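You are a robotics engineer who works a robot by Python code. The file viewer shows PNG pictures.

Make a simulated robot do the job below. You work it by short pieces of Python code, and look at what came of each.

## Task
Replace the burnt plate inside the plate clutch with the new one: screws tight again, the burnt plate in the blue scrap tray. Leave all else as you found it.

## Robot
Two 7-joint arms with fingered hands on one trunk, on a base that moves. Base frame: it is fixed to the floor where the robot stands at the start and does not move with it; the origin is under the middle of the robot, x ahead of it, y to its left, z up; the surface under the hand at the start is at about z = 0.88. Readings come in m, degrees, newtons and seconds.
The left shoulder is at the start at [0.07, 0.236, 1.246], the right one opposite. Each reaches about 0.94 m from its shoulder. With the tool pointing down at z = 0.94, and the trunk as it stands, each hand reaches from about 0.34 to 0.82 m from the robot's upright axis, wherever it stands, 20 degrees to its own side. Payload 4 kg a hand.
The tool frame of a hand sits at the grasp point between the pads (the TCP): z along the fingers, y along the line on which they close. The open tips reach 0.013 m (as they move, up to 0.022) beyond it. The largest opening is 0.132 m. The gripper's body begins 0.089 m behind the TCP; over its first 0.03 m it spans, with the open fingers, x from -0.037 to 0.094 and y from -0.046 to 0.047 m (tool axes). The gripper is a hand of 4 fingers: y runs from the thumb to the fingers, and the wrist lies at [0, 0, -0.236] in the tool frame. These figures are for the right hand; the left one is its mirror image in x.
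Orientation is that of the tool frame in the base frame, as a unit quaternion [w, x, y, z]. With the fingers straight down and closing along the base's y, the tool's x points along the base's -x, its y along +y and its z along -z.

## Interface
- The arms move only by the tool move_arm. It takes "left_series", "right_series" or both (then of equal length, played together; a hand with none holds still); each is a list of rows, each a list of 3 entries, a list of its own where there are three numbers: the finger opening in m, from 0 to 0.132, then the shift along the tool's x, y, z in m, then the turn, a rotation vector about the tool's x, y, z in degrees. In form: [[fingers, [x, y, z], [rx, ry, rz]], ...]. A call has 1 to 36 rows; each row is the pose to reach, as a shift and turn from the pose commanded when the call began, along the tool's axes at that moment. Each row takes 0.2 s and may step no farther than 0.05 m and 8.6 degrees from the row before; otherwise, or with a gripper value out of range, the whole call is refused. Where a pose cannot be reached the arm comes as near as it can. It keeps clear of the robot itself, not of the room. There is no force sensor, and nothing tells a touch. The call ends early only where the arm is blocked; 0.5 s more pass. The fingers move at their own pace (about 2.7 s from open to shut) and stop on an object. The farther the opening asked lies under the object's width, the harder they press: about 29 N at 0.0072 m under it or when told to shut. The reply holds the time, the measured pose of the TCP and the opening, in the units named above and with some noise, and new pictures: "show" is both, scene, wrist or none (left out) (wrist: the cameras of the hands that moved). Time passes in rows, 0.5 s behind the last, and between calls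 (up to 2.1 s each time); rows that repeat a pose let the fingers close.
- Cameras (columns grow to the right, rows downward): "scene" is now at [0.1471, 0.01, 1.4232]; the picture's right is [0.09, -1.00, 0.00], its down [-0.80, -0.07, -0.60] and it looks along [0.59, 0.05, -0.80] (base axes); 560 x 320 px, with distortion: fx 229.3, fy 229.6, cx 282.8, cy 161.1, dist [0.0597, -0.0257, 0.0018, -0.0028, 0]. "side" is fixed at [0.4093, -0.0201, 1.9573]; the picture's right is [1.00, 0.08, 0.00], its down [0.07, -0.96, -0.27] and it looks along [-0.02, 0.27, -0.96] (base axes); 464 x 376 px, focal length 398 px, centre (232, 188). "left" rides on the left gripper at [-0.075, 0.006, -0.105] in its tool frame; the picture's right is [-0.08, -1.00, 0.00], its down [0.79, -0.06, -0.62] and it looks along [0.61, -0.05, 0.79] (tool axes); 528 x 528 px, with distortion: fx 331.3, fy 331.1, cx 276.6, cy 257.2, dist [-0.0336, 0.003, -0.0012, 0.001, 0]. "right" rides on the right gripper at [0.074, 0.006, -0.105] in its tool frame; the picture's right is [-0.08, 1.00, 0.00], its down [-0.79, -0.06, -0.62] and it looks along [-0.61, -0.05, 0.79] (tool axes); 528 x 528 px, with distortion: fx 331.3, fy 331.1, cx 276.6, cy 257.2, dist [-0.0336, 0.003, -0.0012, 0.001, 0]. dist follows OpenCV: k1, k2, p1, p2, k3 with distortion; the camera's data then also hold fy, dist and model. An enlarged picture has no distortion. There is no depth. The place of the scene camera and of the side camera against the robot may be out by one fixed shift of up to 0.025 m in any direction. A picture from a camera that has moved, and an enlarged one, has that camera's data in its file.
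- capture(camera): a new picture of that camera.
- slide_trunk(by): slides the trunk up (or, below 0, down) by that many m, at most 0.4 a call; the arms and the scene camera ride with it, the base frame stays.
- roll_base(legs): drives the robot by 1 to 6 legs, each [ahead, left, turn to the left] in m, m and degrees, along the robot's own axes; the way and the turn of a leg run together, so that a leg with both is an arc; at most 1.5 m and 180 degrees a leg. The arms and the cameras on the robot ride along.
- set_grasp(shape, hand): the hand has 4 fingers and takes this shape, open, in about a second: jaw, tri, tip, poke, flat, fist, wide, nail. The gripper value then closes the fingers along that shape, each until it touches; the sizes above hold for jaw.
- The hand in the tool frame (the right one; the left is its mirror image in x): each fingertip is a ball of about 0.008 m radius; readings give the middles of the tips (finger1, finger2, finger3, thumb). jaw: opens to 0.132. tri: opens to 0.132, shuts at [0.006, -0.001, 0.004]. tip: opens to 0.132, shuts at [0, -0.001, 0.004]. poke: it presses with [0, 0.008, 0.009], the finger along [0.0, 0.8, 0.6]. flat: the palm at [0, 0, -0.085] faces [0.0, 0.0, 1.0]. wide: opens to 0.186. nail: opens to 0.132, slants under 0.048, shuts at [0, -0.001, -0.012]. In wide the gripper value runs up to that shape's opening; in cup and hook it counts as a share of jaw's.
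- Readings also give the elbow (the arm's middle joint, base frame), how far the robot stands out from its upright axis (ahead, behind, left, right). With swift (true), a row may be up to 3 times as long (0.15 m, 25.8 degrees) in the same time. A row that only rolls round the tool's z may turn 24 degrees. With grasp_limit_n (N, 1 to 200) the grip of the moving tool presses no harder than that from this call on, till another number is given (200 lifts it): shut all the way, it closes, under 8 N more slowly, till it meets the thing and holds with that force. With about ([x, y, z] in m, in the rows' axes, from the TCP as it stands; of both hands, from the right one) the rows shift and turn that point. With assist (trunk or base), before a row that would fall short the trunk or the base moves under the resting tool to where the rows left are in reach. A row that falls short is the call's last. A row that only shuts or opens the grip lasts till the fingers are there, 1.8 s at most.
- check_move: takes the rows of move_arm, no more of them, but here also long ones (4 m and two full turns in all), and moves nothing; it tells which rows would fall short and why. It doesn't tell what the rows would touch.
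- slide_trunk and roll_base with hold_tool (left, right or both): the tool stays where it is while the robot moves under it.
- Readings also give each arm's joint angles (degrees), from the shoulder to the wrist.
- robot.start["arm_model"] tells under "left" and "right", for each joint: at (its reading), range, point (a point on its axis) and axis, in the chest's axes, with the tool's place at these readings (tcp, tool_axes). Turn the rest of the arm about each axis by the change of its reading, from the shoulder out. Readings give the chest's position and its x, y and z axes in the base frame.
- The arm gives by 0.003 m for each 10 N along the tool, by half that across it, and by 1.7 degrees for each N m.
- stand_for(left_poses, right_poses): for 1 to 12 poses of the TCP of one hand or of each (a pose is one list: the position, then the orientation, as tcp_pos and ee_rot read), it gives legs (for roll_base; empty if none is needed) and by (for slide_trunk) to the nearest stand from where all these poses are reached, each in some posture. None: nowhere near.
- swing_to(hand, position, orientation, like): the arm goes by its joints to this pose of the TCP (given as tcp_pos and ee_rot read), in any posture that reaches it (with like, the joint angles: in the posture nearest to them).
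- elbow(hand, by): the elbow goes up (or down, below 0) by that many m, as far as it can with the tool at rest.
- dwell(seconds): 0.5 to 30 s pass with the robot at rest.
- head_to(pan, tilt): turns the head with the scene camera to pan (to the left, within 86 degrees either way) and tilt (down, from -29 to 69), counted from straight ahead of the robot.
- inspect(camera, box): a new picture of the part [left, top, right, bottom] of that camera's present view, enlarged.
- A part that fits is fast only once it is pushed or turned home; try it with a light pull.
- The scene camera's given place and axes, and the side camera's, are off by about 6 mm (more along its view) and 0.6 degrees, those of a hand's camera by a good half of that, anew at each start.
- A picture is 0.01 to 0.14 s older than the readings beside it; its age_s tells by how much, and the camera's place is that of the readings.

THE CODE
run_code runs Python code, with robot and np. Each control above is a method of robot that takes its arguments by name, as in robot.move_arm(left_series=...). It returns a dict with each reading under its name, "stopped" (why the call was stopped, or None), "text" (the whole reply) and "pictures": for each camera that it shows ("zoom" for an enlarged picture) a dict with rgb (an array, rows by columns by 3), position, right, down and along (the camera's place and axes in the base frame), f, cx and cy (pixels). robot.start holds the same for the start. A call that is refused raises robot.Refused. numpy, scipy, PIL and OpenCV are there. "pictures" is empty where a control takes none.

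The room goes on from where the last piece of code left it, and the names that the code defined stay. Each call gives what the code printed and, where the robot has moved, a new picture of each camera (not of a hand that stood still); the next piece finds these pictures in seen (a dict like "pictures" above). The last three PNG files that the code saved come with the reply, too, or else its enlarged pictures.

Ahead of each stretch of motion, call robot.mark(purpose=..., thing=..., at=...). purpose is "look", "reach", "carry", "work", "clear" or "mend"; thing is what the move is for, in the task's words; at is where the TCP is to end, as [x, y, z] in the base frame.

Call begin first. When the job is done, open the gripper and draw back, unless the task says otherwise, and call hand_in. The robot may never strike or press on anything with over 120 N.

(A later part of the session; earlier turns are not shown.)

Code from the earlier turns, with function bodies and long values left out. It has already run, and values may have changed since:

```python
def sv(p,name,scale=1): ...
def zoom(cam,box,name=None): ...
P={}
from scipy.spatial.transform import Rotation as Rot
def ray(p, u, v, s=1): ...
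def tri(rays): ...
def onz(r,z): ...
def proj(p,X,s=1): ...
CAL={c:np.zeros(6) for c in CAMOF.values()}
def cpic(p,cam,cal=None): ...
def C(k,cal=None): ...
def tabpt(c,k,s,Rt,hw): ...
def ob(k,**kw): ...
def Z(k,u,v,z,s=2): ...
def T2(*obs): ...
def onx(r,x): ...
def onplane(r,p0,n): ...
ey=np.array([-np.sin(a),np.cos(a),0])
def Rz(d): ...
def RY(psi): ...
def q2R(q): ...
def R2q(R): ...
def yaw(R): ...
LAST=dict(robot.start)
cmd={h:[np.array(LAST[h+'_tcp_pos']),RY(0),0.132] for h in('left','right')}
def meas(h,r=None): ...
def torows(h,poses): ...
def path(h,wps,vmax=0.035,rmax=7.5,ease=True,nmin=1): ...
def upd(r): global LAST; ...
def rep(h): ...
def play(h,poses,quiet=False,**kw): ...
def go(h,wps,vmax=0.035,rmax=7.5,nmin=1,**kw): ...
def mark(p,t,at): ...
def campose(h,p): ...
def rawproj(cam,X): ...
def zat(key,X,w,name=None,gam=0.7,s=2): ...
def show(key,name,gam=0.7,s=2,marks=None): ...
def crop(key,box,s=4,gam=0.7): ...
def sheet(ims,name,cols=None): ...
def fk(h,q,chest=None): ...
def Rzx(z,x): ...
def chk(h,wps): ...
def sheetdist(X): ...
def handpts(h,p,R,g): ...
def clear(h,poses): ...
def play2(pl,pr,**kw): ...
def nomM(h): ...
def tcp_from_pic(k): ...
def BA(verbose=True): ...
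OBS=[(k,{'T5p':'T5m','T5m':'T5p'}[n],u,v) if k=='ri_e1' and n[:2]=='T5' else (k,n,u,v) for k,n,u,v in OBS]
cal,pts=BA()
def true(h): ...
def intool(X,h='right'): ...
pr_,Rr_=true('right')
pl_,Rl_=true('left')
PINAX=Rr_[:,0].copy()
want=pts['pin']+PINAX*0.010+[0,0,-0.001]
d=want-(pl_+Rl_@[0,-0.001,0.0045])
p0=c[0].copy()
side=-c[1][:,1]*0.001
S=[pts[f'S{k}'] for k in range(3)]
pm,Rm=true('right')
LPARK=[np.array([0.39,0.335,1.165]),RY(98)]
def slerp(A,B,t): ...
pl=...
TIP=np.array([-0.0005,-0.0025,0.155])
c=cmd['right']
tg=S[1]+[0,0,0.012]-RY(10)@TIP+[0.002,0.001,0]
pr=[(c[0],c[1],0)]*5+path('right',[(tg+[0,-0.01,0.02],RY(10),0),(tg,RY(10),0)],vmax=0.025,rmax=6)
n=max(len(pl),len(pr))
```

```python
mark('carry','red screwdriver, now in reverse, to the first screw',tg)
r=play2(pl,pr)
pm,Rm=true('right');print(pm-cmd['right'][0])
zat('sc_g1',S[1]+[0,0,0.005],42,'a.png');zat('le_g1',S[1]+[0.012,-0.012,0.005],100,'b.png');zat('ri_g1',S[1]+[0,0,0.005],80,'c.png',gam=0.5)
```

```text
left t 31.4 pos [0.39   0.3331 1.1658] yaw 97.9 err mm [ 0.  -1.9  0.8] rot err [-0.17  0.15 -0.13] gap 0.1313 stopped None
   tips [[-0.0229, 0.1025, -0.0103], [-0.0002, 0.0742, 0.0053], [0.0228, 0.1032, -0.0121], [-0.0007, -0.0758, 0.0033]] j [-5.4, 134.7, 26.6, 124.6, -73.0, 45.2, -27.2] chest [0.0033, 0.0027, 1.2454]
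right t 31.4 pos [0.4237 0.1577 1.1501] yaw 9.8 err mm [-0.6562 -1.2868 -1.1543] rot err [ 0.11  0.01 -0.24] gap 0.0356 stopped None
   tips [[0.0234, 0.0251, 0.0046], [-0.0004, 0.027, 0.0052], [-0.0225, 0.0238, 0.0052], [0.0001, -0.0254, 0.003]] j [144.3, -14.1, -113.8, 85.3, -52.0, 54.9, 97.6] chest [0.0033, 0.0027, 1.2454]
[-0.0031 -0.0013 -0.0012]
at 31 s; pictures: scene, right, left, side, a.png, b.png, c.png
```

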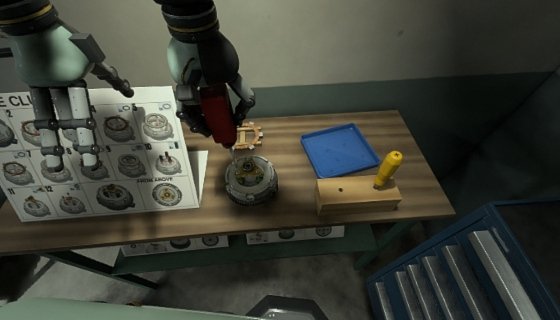

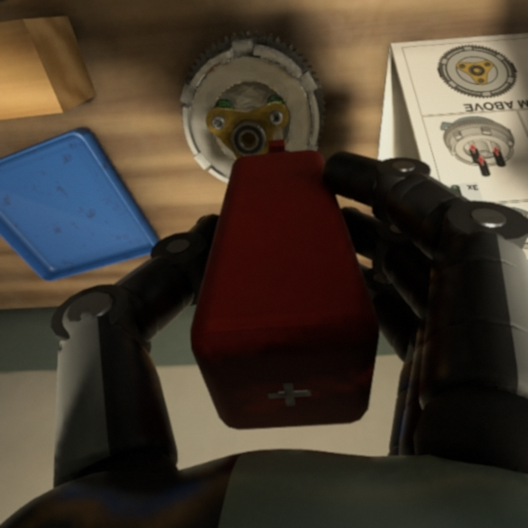

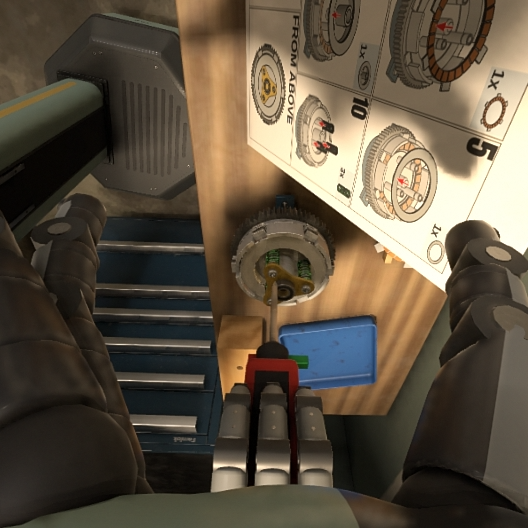

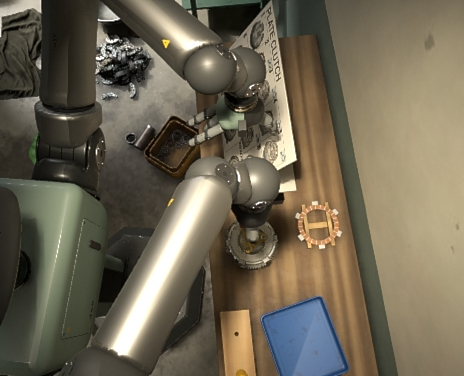

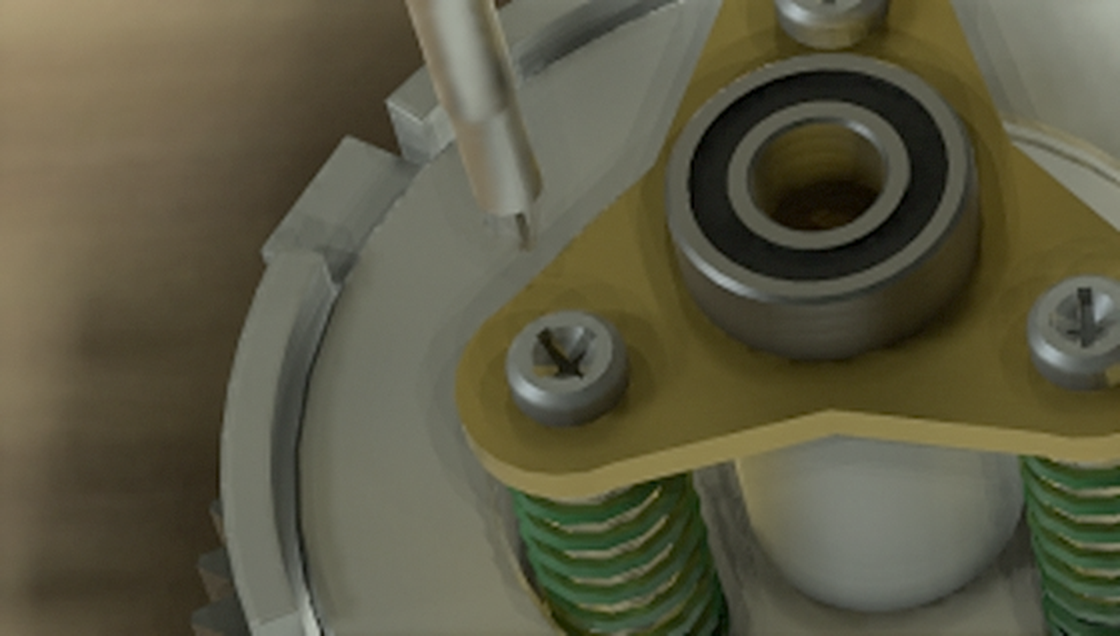

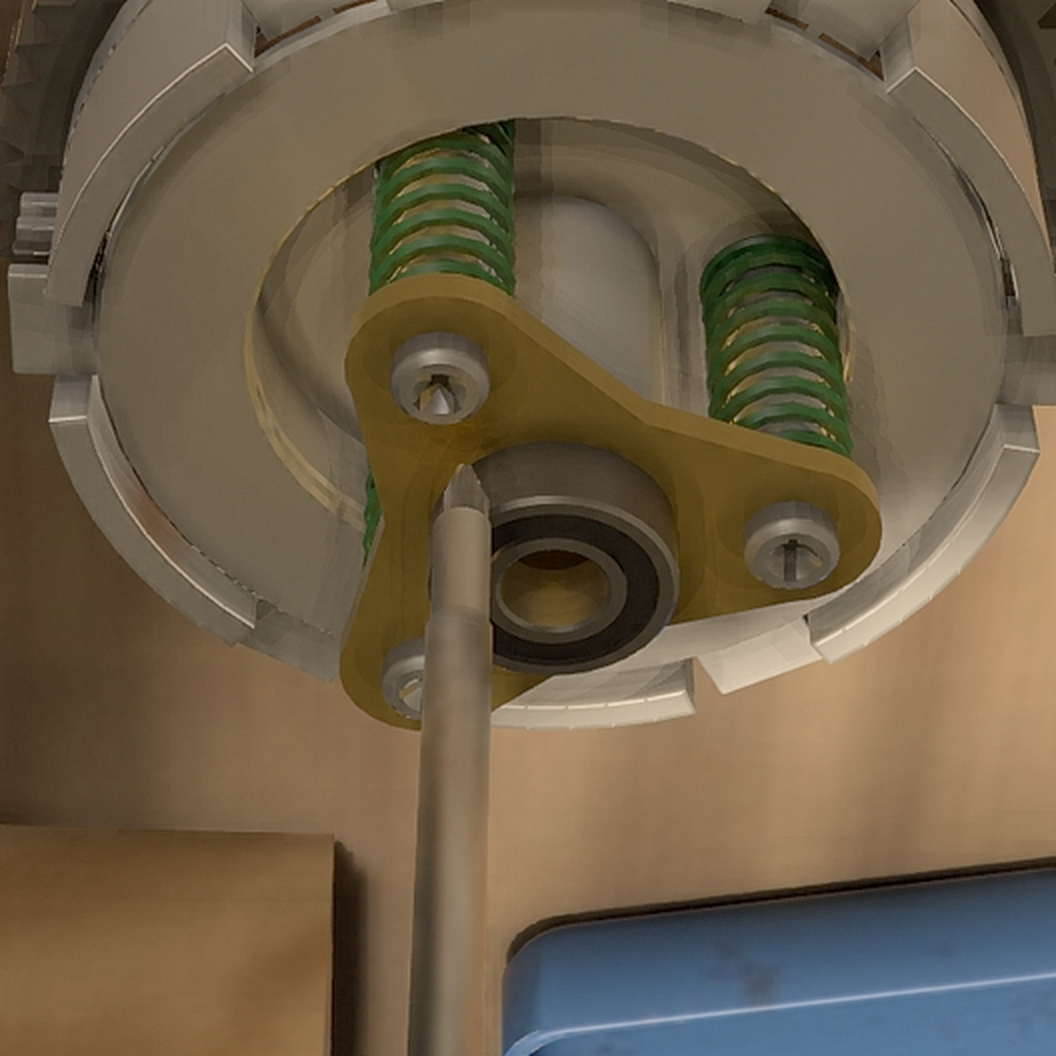

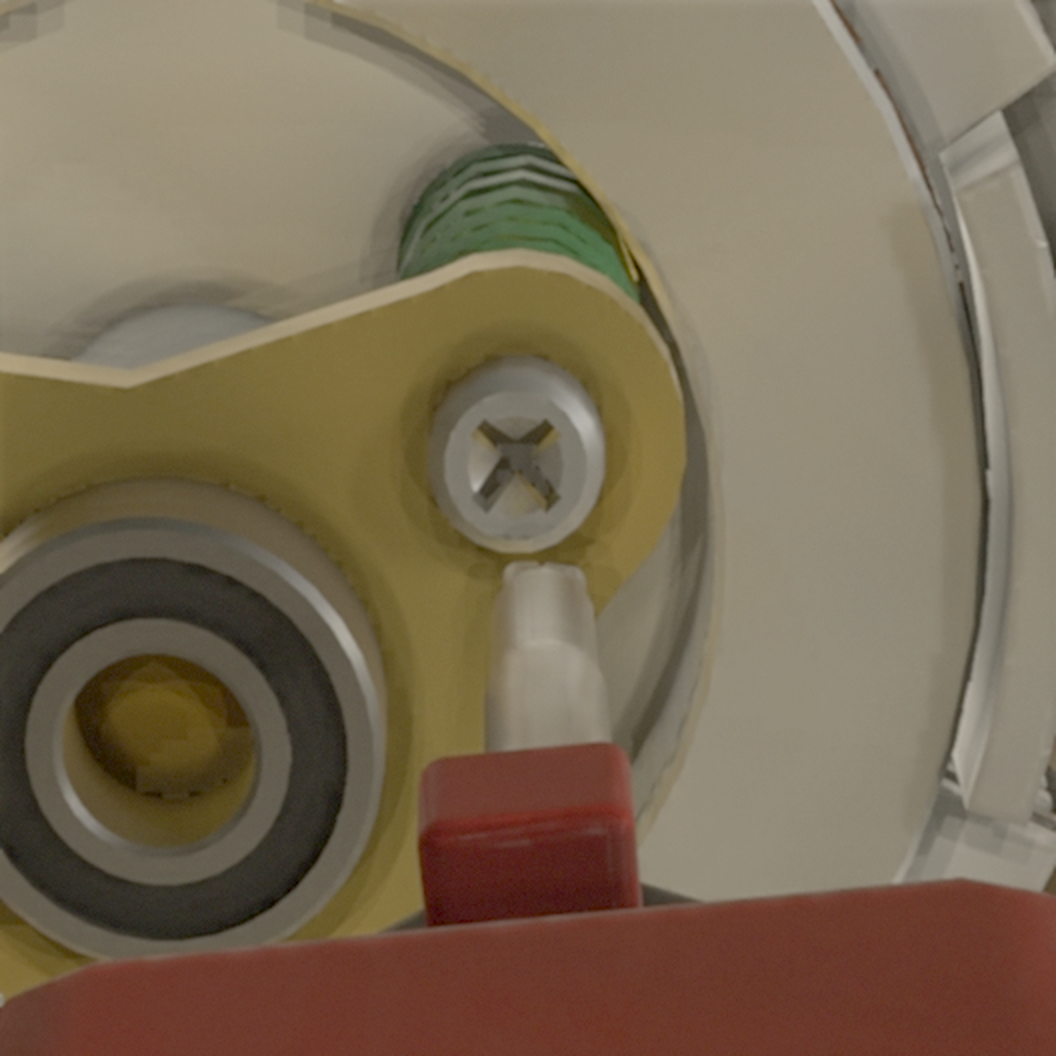

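```python
tip=T2(('sc_g1',526,249),('le_g1',464,465));sc=T2(('sc_g1',564,351),('le_g1',439,396));print(tip,sc,sc[0]-tip[0],T2(('sc_g1',564,351),('le_g1',439,396),('ri_g1',518,466)))
print('S0',T2(('le_g1',792,557),('sc_e2',842,20)))
TIP=intool(tip[0]);print(TIP)
def err(h): return true(h)[0]-cmd[h][0]
def tipnow():
    p,R=true('right');return p+R@TIP
d=sc[0]-tip[0];c=cmd['right']
SCR=[S[k]+sc[0]-S[1] for k in range(3)]
mark('work','seat the bit in the first screw',c[0]+d)
r=go('right',[(c[0]+d+[0,0,0.003],c[1],0),(c[0]+d+[0,0,-0.001],c[1],0)],vmax=0.006)
print('tip-screw',(tipnow()-sc[0])*1000,'err',err('right')*1000)
zat('le_g2',S[1]+[0,0,0.002],56,'b.png');zat('ri_g2',S[1]+[0,0,0.0],80,'c.png',gam=0.5)
```

```text
(array([0.4252, 0.1578, 0.997 ]), array([0.0001, 0.0001])) (array([0.4228, 0.1558, 0.9844]), array([0.0002, 0.0002])) [-0.0024 -0.0019 -0.0125] (array([0.4222, 0.1554, 0.9843]), array([0.0008, 0.0006, 0.0013]))
S0 (array([0.4672, 0.1397, 0.9836]), array([0.0006, 0.0006]))
[-0.0039 -0.0007  0.1532]
right t 32.5 pos [0.4213 0.1554 1.1373] yaw 9.8 err mm [-0.6552 -1.6612 -0.4395] rot err [ 0.11  0.01 -0.24] gap 0.0356 stopped None
   tips [[0.0234, 0.0251, 0.0046], [-0.0004, 0.027, 0.0052], [-0.0225, 0.0238, 0.0052], [0.0001, -0.0254, 0.003]] j [142.9, -13.5, -113.4, 87.1, -51.9, 52.5, 98.6] chest [0.0032, 0.0026, 1.2454]
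tip-screw [ 1.8207 -0.511  -0.4032] err [-1.4282 -2.1433 -0.5574]
at 33 s; pictures: scene, right, side, b.png, c.png
```

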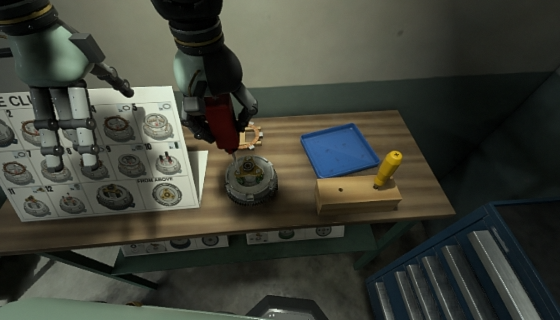

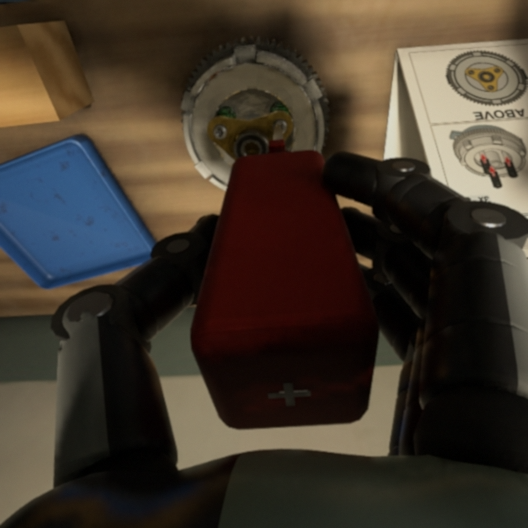

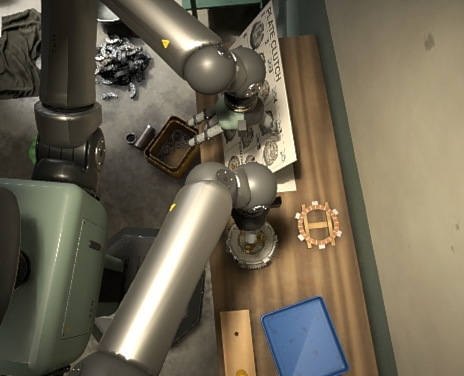

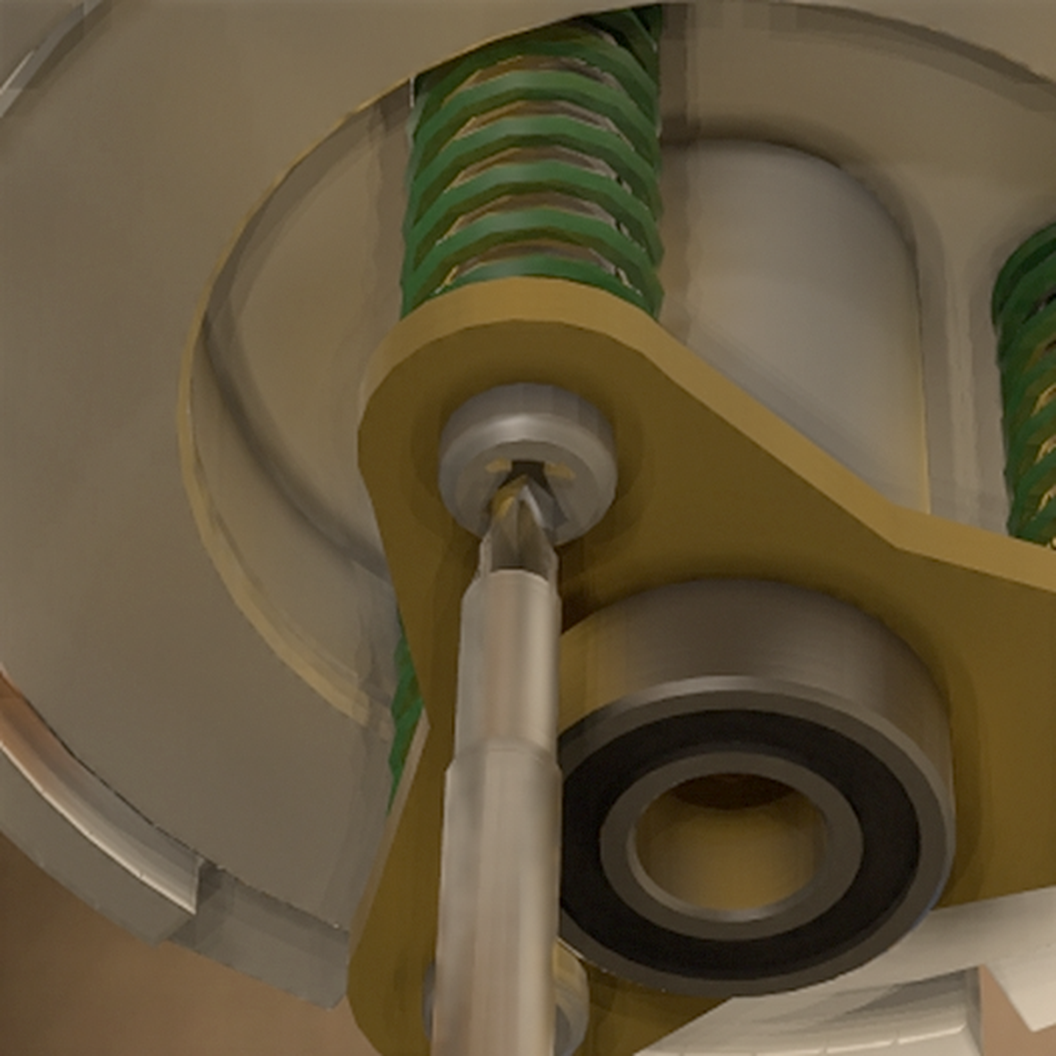

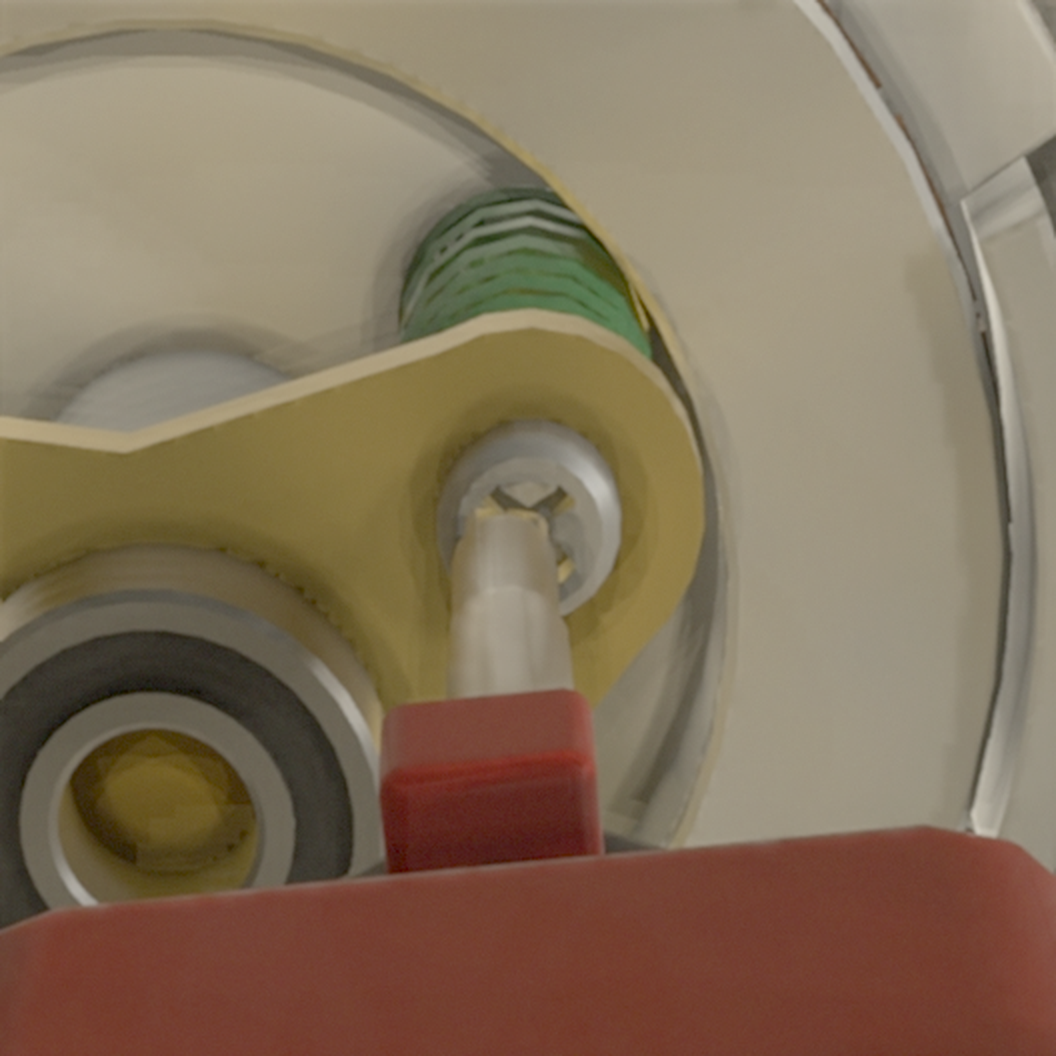

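```python
c=cmd['right'];R_=c[1]
mark('work','unscrew the first screw',c[0]+[0,0,0.004])
p0=c[0]+ey*0.0010
z0=true('right')[0][2];e0=err('right')[2]
r=play('right',[(p0+[0,0,-0.0005],R_,0),(p0+[0,0,-0.003],R_,0),(p0+[0,0,-0.0085],R_,0)])
shots=[];hist=[]
for i in range(3):
    pz=true('right')[0];e=pz[2]-cmd['right'][0][2]-e0
    hist.append((LAST['time_s'],round((pz[2]-z0)*1000,2),round(e*1000,2)))
    zat(f'le_h{i}',S[1]+[0,0,0.004],56);shots.append(crop(f'le_h{i}',(160,120,370,370),2))
    if i==2: break
    tgt=p0.copy();tgt[2]=pz[2]-e0-0.006
    r=play('right',[(tgt,R_,0)],quiet=True)
tgt=p0.copy();tgt[2]=pz[2]-e0+0.0
r=play('right',[(tgt,R_,0)])
zat('le_h9',S[1]+[0,0,0.004],56);shots.append(crop('le_h9',(160,120,370,370),2))
print(hist,true('right')[0][2]-z0);sheet(shots,'a.png')
zat('sc_h9',S[1]+[0,0,0.005],50,'b.png')
```

```text
right t 33.6 pos [0.4207 0.1565 1.1351] yaw 9.3 err mm [-1.0816 -1.546   5.8605] rot err [ 0.25 -0.21 -0.71] gap 0.0356 stopped None
   tips [[0.0234, 0.0251, 0.0046], [-0.0004, 0.027, 0.0052], [-0.0225, 0.0238, 0.0052], [0.0001, -0.0254, 0.003]] j [142.4, -13.6, -113.3, 87.1, -52.0, 51.7, 99.1] chest [0.0016, 0.0015, 1.2446]
right t 38.7 pos [0.4203 0.1569 1.1407] yaw 9.8 err mm [-1.4816 -1.146   0.6934] rot err [ 0.11  0.01 -0.24] gap 0.0361 stopped None
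   tips [[0.0234, 0.0251, 0.0046], [-0.0004, 0.027, 0.0052], [-0.0225, 0.0238, 0.0052], [0.0001, -0.0254, 0.003]] j [143.1, -13.6, -113.1, 86.8, -52.4, 52.8, 98.4] chest [0.003, 0.003, 1.2458]
[(33.6, np.float64(-3.01), np.float64(5.49)), (35.1, np.float64(0.08), np.float64(9.1)), (36.7, np.float64(2.27), np.float64(8.18))] 0.002658451576835752
at 39 s; pictures: scene, side, a.png, b.png
```

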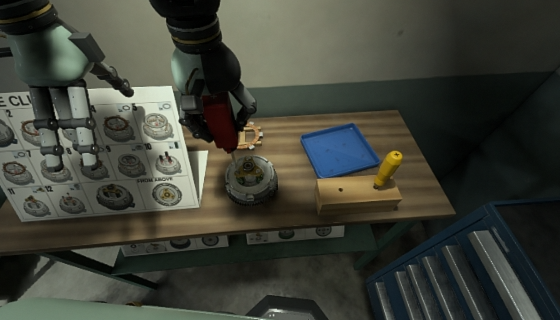

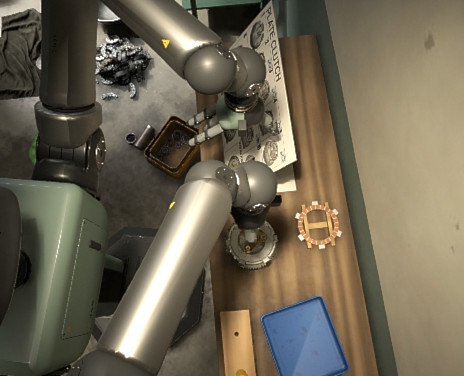

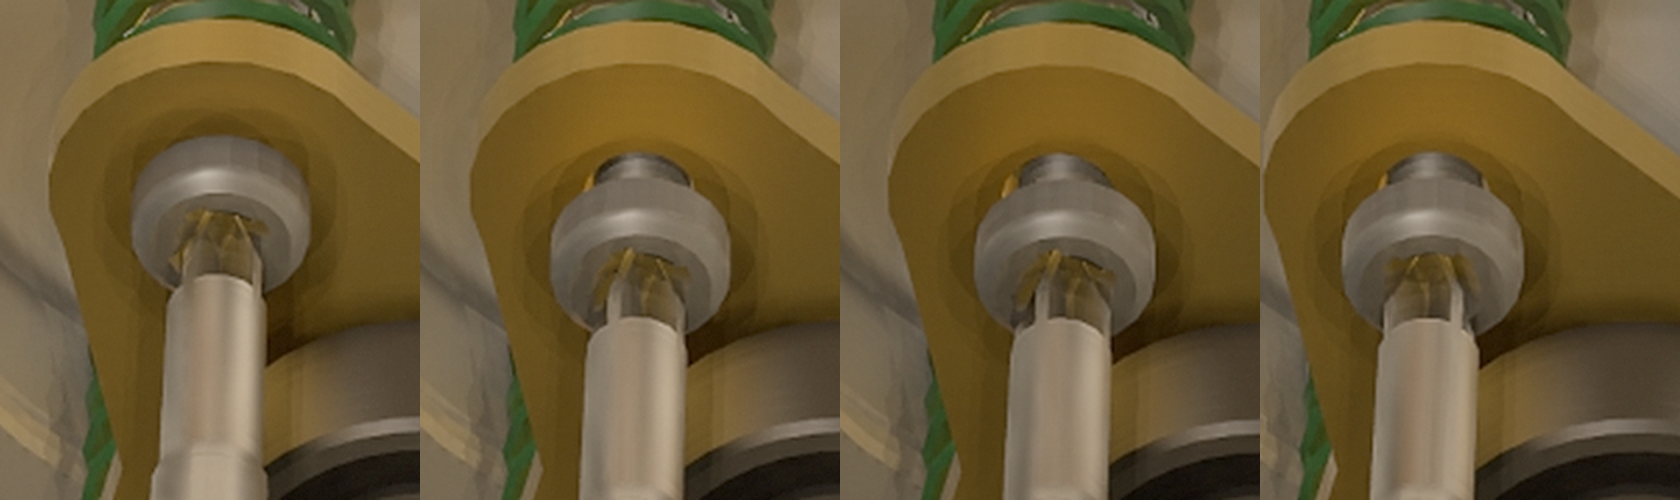

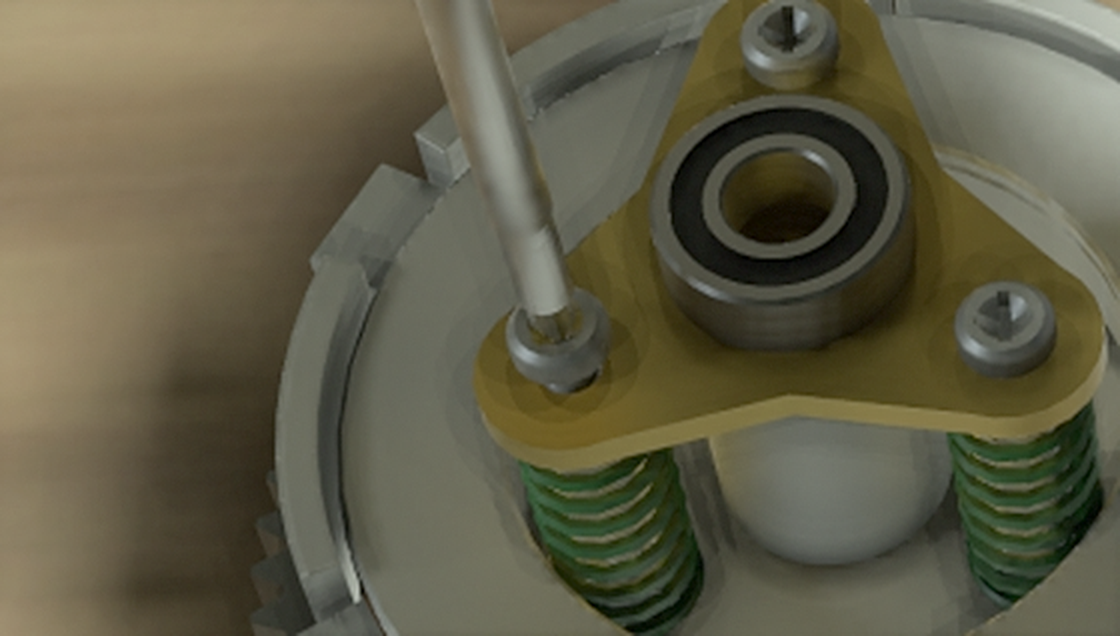

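```python
c=cmd['right'];R_=c[1]
OUT1=c[0].copy()
mark('clear','lift the driver from the loosened screw',c[0]+[0,0,0.014])
r=go('right',[(c[0]+[0,0,0.014],R_,0)],vmax=0.005)
zat('le_i1',S[1]+[0,0,0.01],70,'a.png');zat('sc_i1',S[1]+[0,0,0.01],50,'b.png')
```

```text
right t 39.7 pos [0.4195 0.1575 1.1551] yaw 9.8 err mm [-2.2816 -0.546   1.0934] rot err [ 0.11  0.01 -0.24] gap 0.036 stopped None
   tips [[0.0234, 0.0251, 0.0046], [-0.0004, 0.027, 0.0052], [-0.0225, 0.0238, 0.0052], [0.0001, -0.0254, 0.003]] j [144.4, -13.5, -112.9, 85.8, -53.1, 54.7, 97.4] chest [0.003, 0.0029, 1.246]
at 40 s; pictures: scene, right, side, a.png, b.png
```

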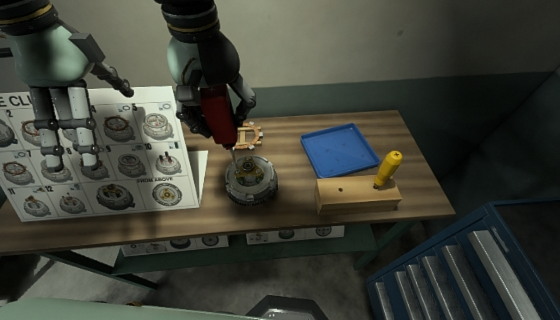

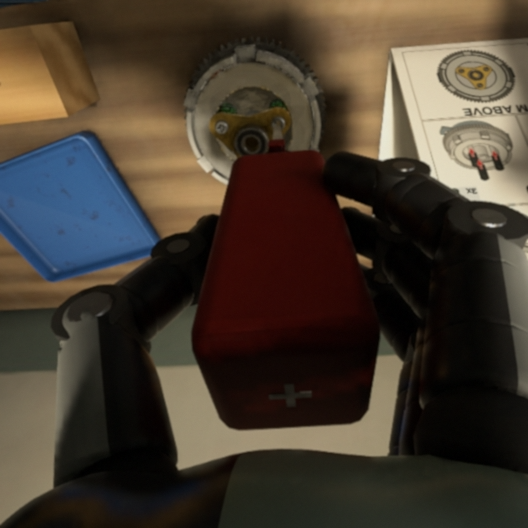

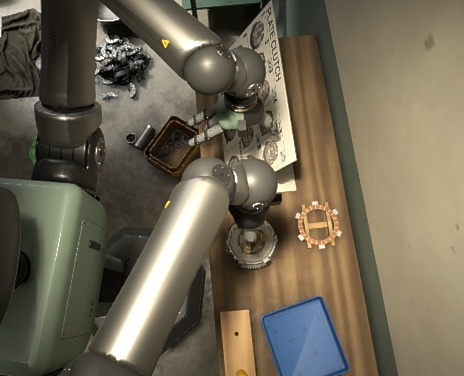

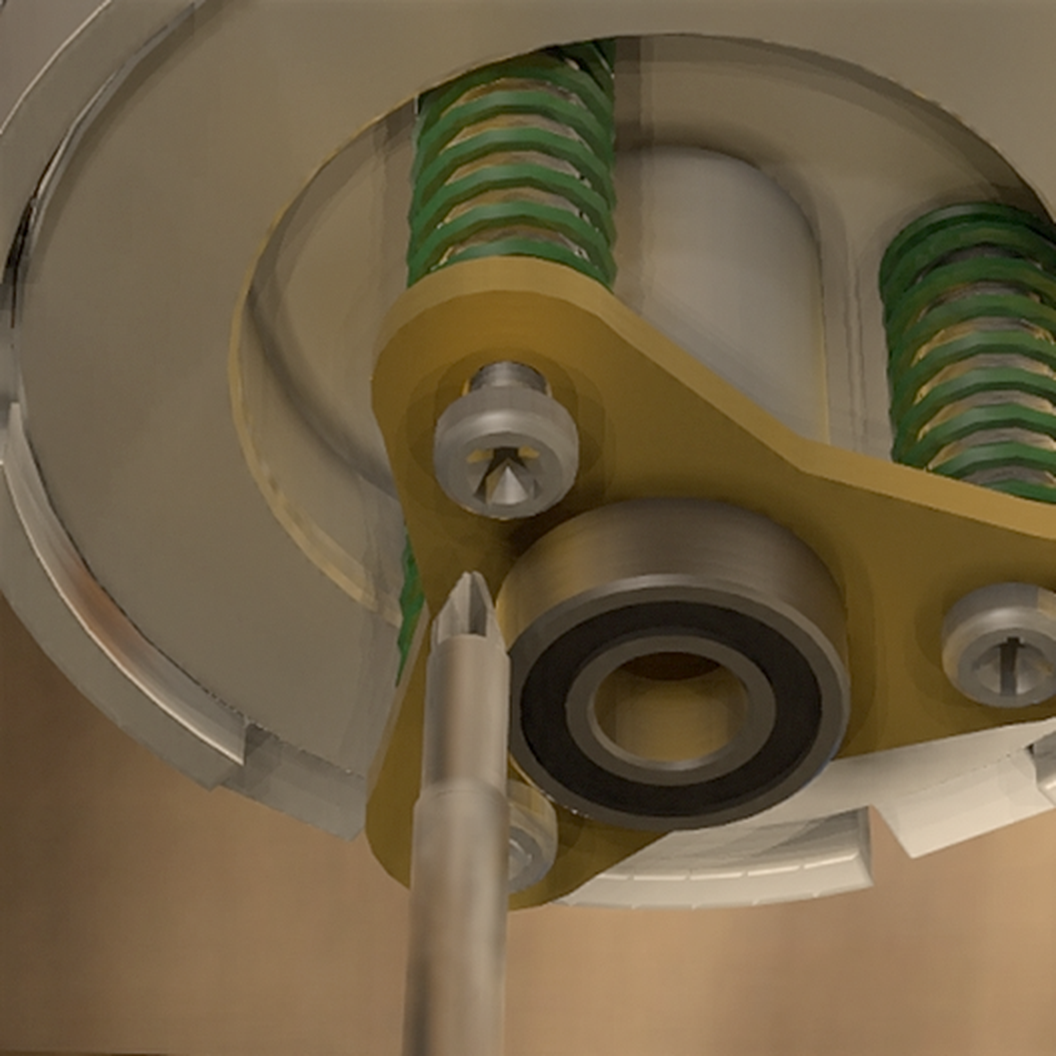

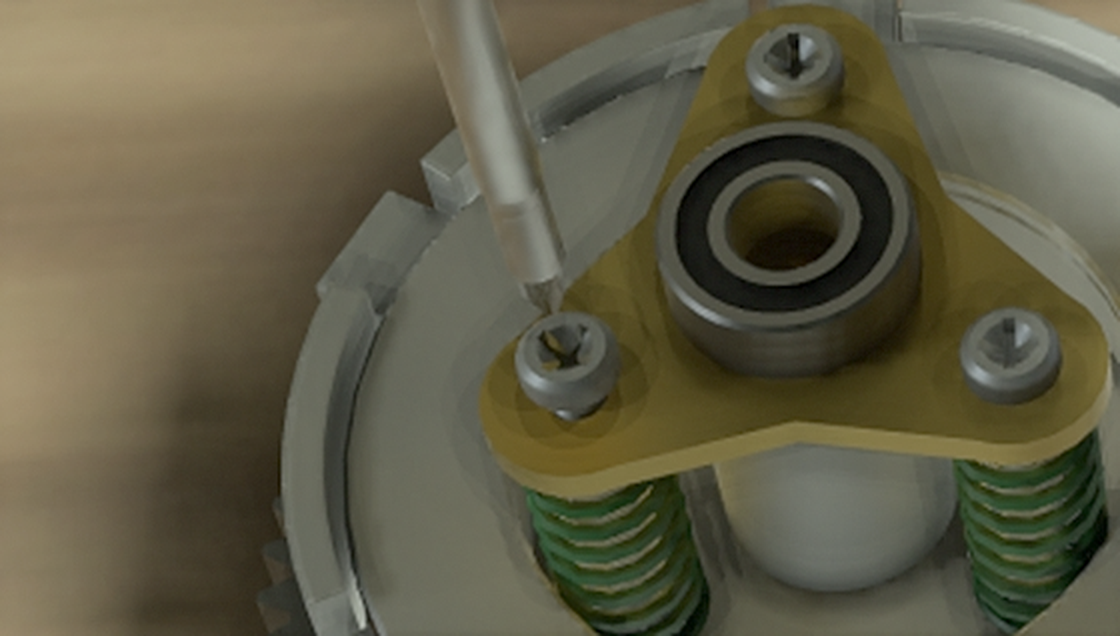

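```python
tip=T2(('sc_i1',551,316),('le_i1',471,573));s0=T2(('sc_i1',796,60),('le_i1',1010,668));s1=T2(('sc_i1',566,347),('le_i1',506,476));print(tip,s0,s1)
TIP=intool(tip[0]);print(TIP)
d=s0[0]-tip[0];c=cmd['right'];p0=c[0].copy()
mark('work','seat the bit in the second screw',p0+d)
dx=d*[1,1,0]
r=go('right',[(p0+dx*0.3+[0,0,0.004],R_,0),(p0+dx*0.85+[0,0,0.003],R_,0),(p0+d+[0,0,0.004],R_,0)],vmax=0.015)
print((tipnow()-s0[0])*1000)
zat('le_i2',s0[0]+[0,0,0.003],56,'a.png');zat('sc_i2',s0[0]+[0,0,0.003],42,'b.png')
```

```text
(array([0.4195, 0.1548, 0.9996]), array([0.0004, 0.0004])) (array([0.466 , 0.1396, 0.9839]), array([0.0007, 0.0007])) (array([0.4221, 0.1555, 0.9894]), array([0.0007, 0.0007]))
[-0.0005  0.0013  0.1544]
right t 41.1 pos [0.4663 0.1416 1.1431] yaw 9.8 err mm [-1.9611 -1.2846  0.7844] rot err [ 0.11  0.01 -0.24] gap 0.036 stopped None
   tips [[0.0234, 0.0251, 0.0046], [-0.0004, 0.027, 0.0052], [-0.0225, 0.0238, 0.0052], [0.0001, -0.0254, 0.003]] j [141.7, -14.1, -119.0, 80.9, -52.3, 55.5, 91.4] chest [0.0034, 0.0029, 1.246]
[0.8978 2.4666 3.5639]
at 41 s; pictures: scene, right, side, a.png, b.png
```

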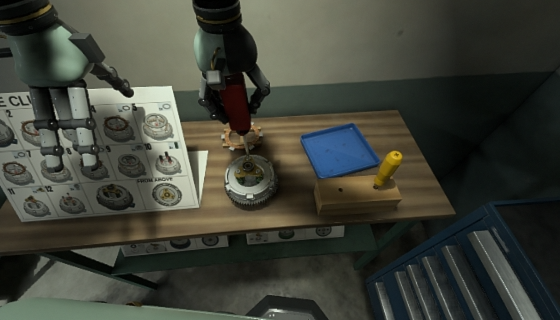

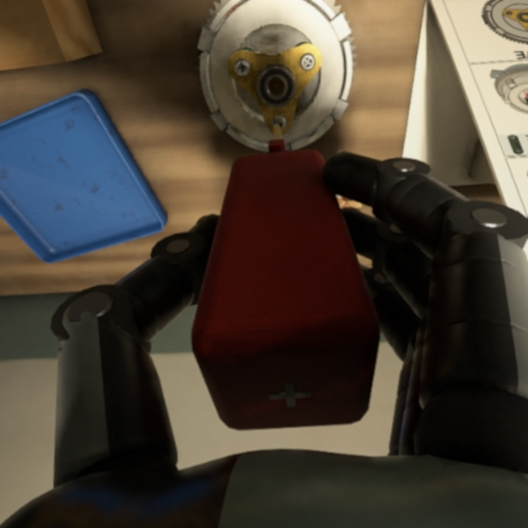

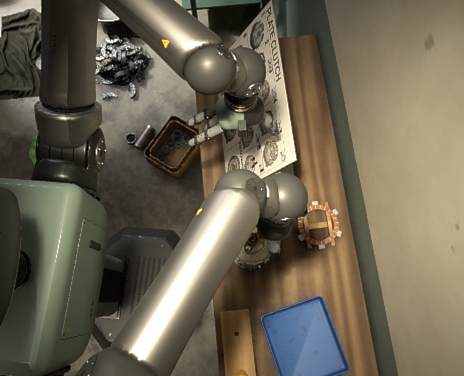

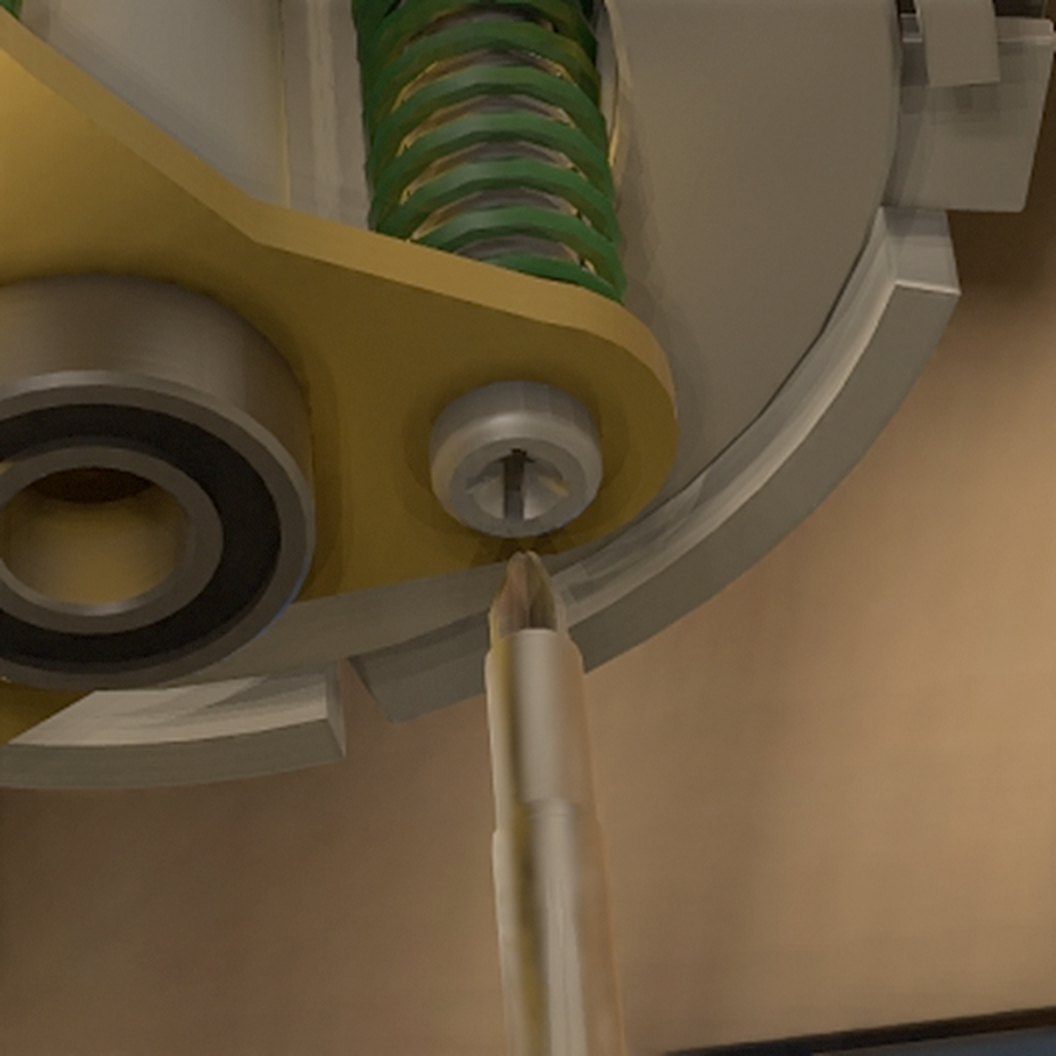

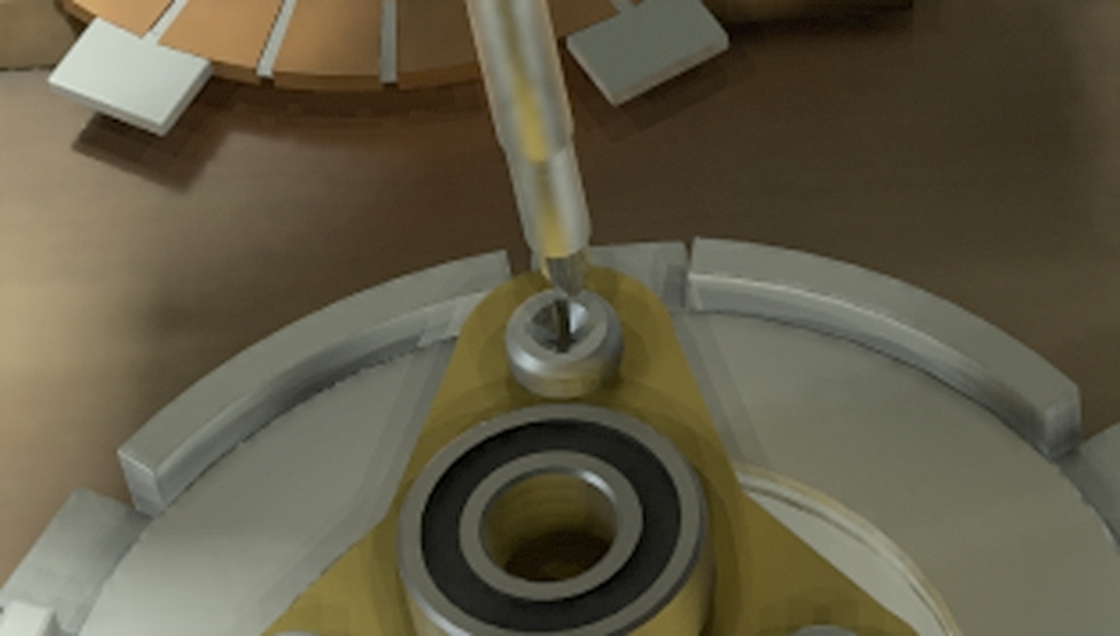

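```python
tip=T2(('sc_i2',571,296),('le_i2',522,551));s0=T2(('sc_i2',561,324),('le_i2',516,484));d=s0[0]-tip[0];print(tip,s0,d*1000)
def unscrew(d,X,tag):
    c=cmd['right'];p0=c[0]+d
    Zs=[0.001,-0.0015,-0.005,-0.009,-0.009,-0.0085,-0.008,-0.007,-0.006,-0.005,-0.0045,-0.004,-0.004]
    play('right',[(p0+[0,0,z],R_,0) for z in Zs])
    zat('le_'+tag+'a',X+[0,0,0.004],56)
    play('right',[(p0+[0,0,z],R_,0) for z in(0.001,0.005,0.010,0.014)])
    zat('le_'+tag+'b',X+[0,0,0.004],56)
    sheet([crop('le_'+tag+t,(140,120,390,420),2) for t in'ab'],'a.png')
mark('work','unscrew the second screw',cmd['right'][0]+d+[0,0,0.004])
unscrew(d,s0[0],'j1')
zat('le_j2',np.mean(S,0)+[0,0,0.005],100,'b.png');zat('sc_j2',np.mean(S,0)+[0,0,0.005],50,'c.png')
```

```text
(array([0.4664, 0.1387, 0.9888]), array([0.0008, 0.0008])) (array([0.466 , 0.1402, 0.9846]), array([0.0009, 0.0009])) [-0.3762  1.468  -4.2875]
right t 43.7 pos [0.4662 0.1423 1.1362] yaw 9.6 err mm [-1.6849 -2.0526  2.1719] rot err [ 0.11  0.01 -0.36] gap 0.036 stopped None
   tips [[0.0234, 0.0251, 0.0046], [-0.0004, 0.027, 0.0052], [-0.0225, 0.0238, 0.0052], [0.0001, -0.0254, 0.003]] j [140.1, -14.3, -117.8, 80.4, -54.6, 54.0, 90.4] chest [0.0027, 0.0027, 1.2461]
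right t 45.8 pos [0.4668 0.1432 1.1528] yaw 9.8 err mm [-1.0849 -1.1526  0.7719] rot err [ 0.11  0.01 -0.24] gap 0.036 stopped None
   tips [[0.0234, 0.0251, 0.0046], [-0.0004, 0.027, 0.0052], [-0.0225, 0.0238, 0.0052], [0.0001, -0.0254, 0.003]] j [140.3, -14.2, -116.0, 78.1, -59.4, 55.2, 86.7] chest [0.0043, 0.0018, 1.2443]
at 46 s; pictures: scene, right, side, a.png, b.png, c.png
```

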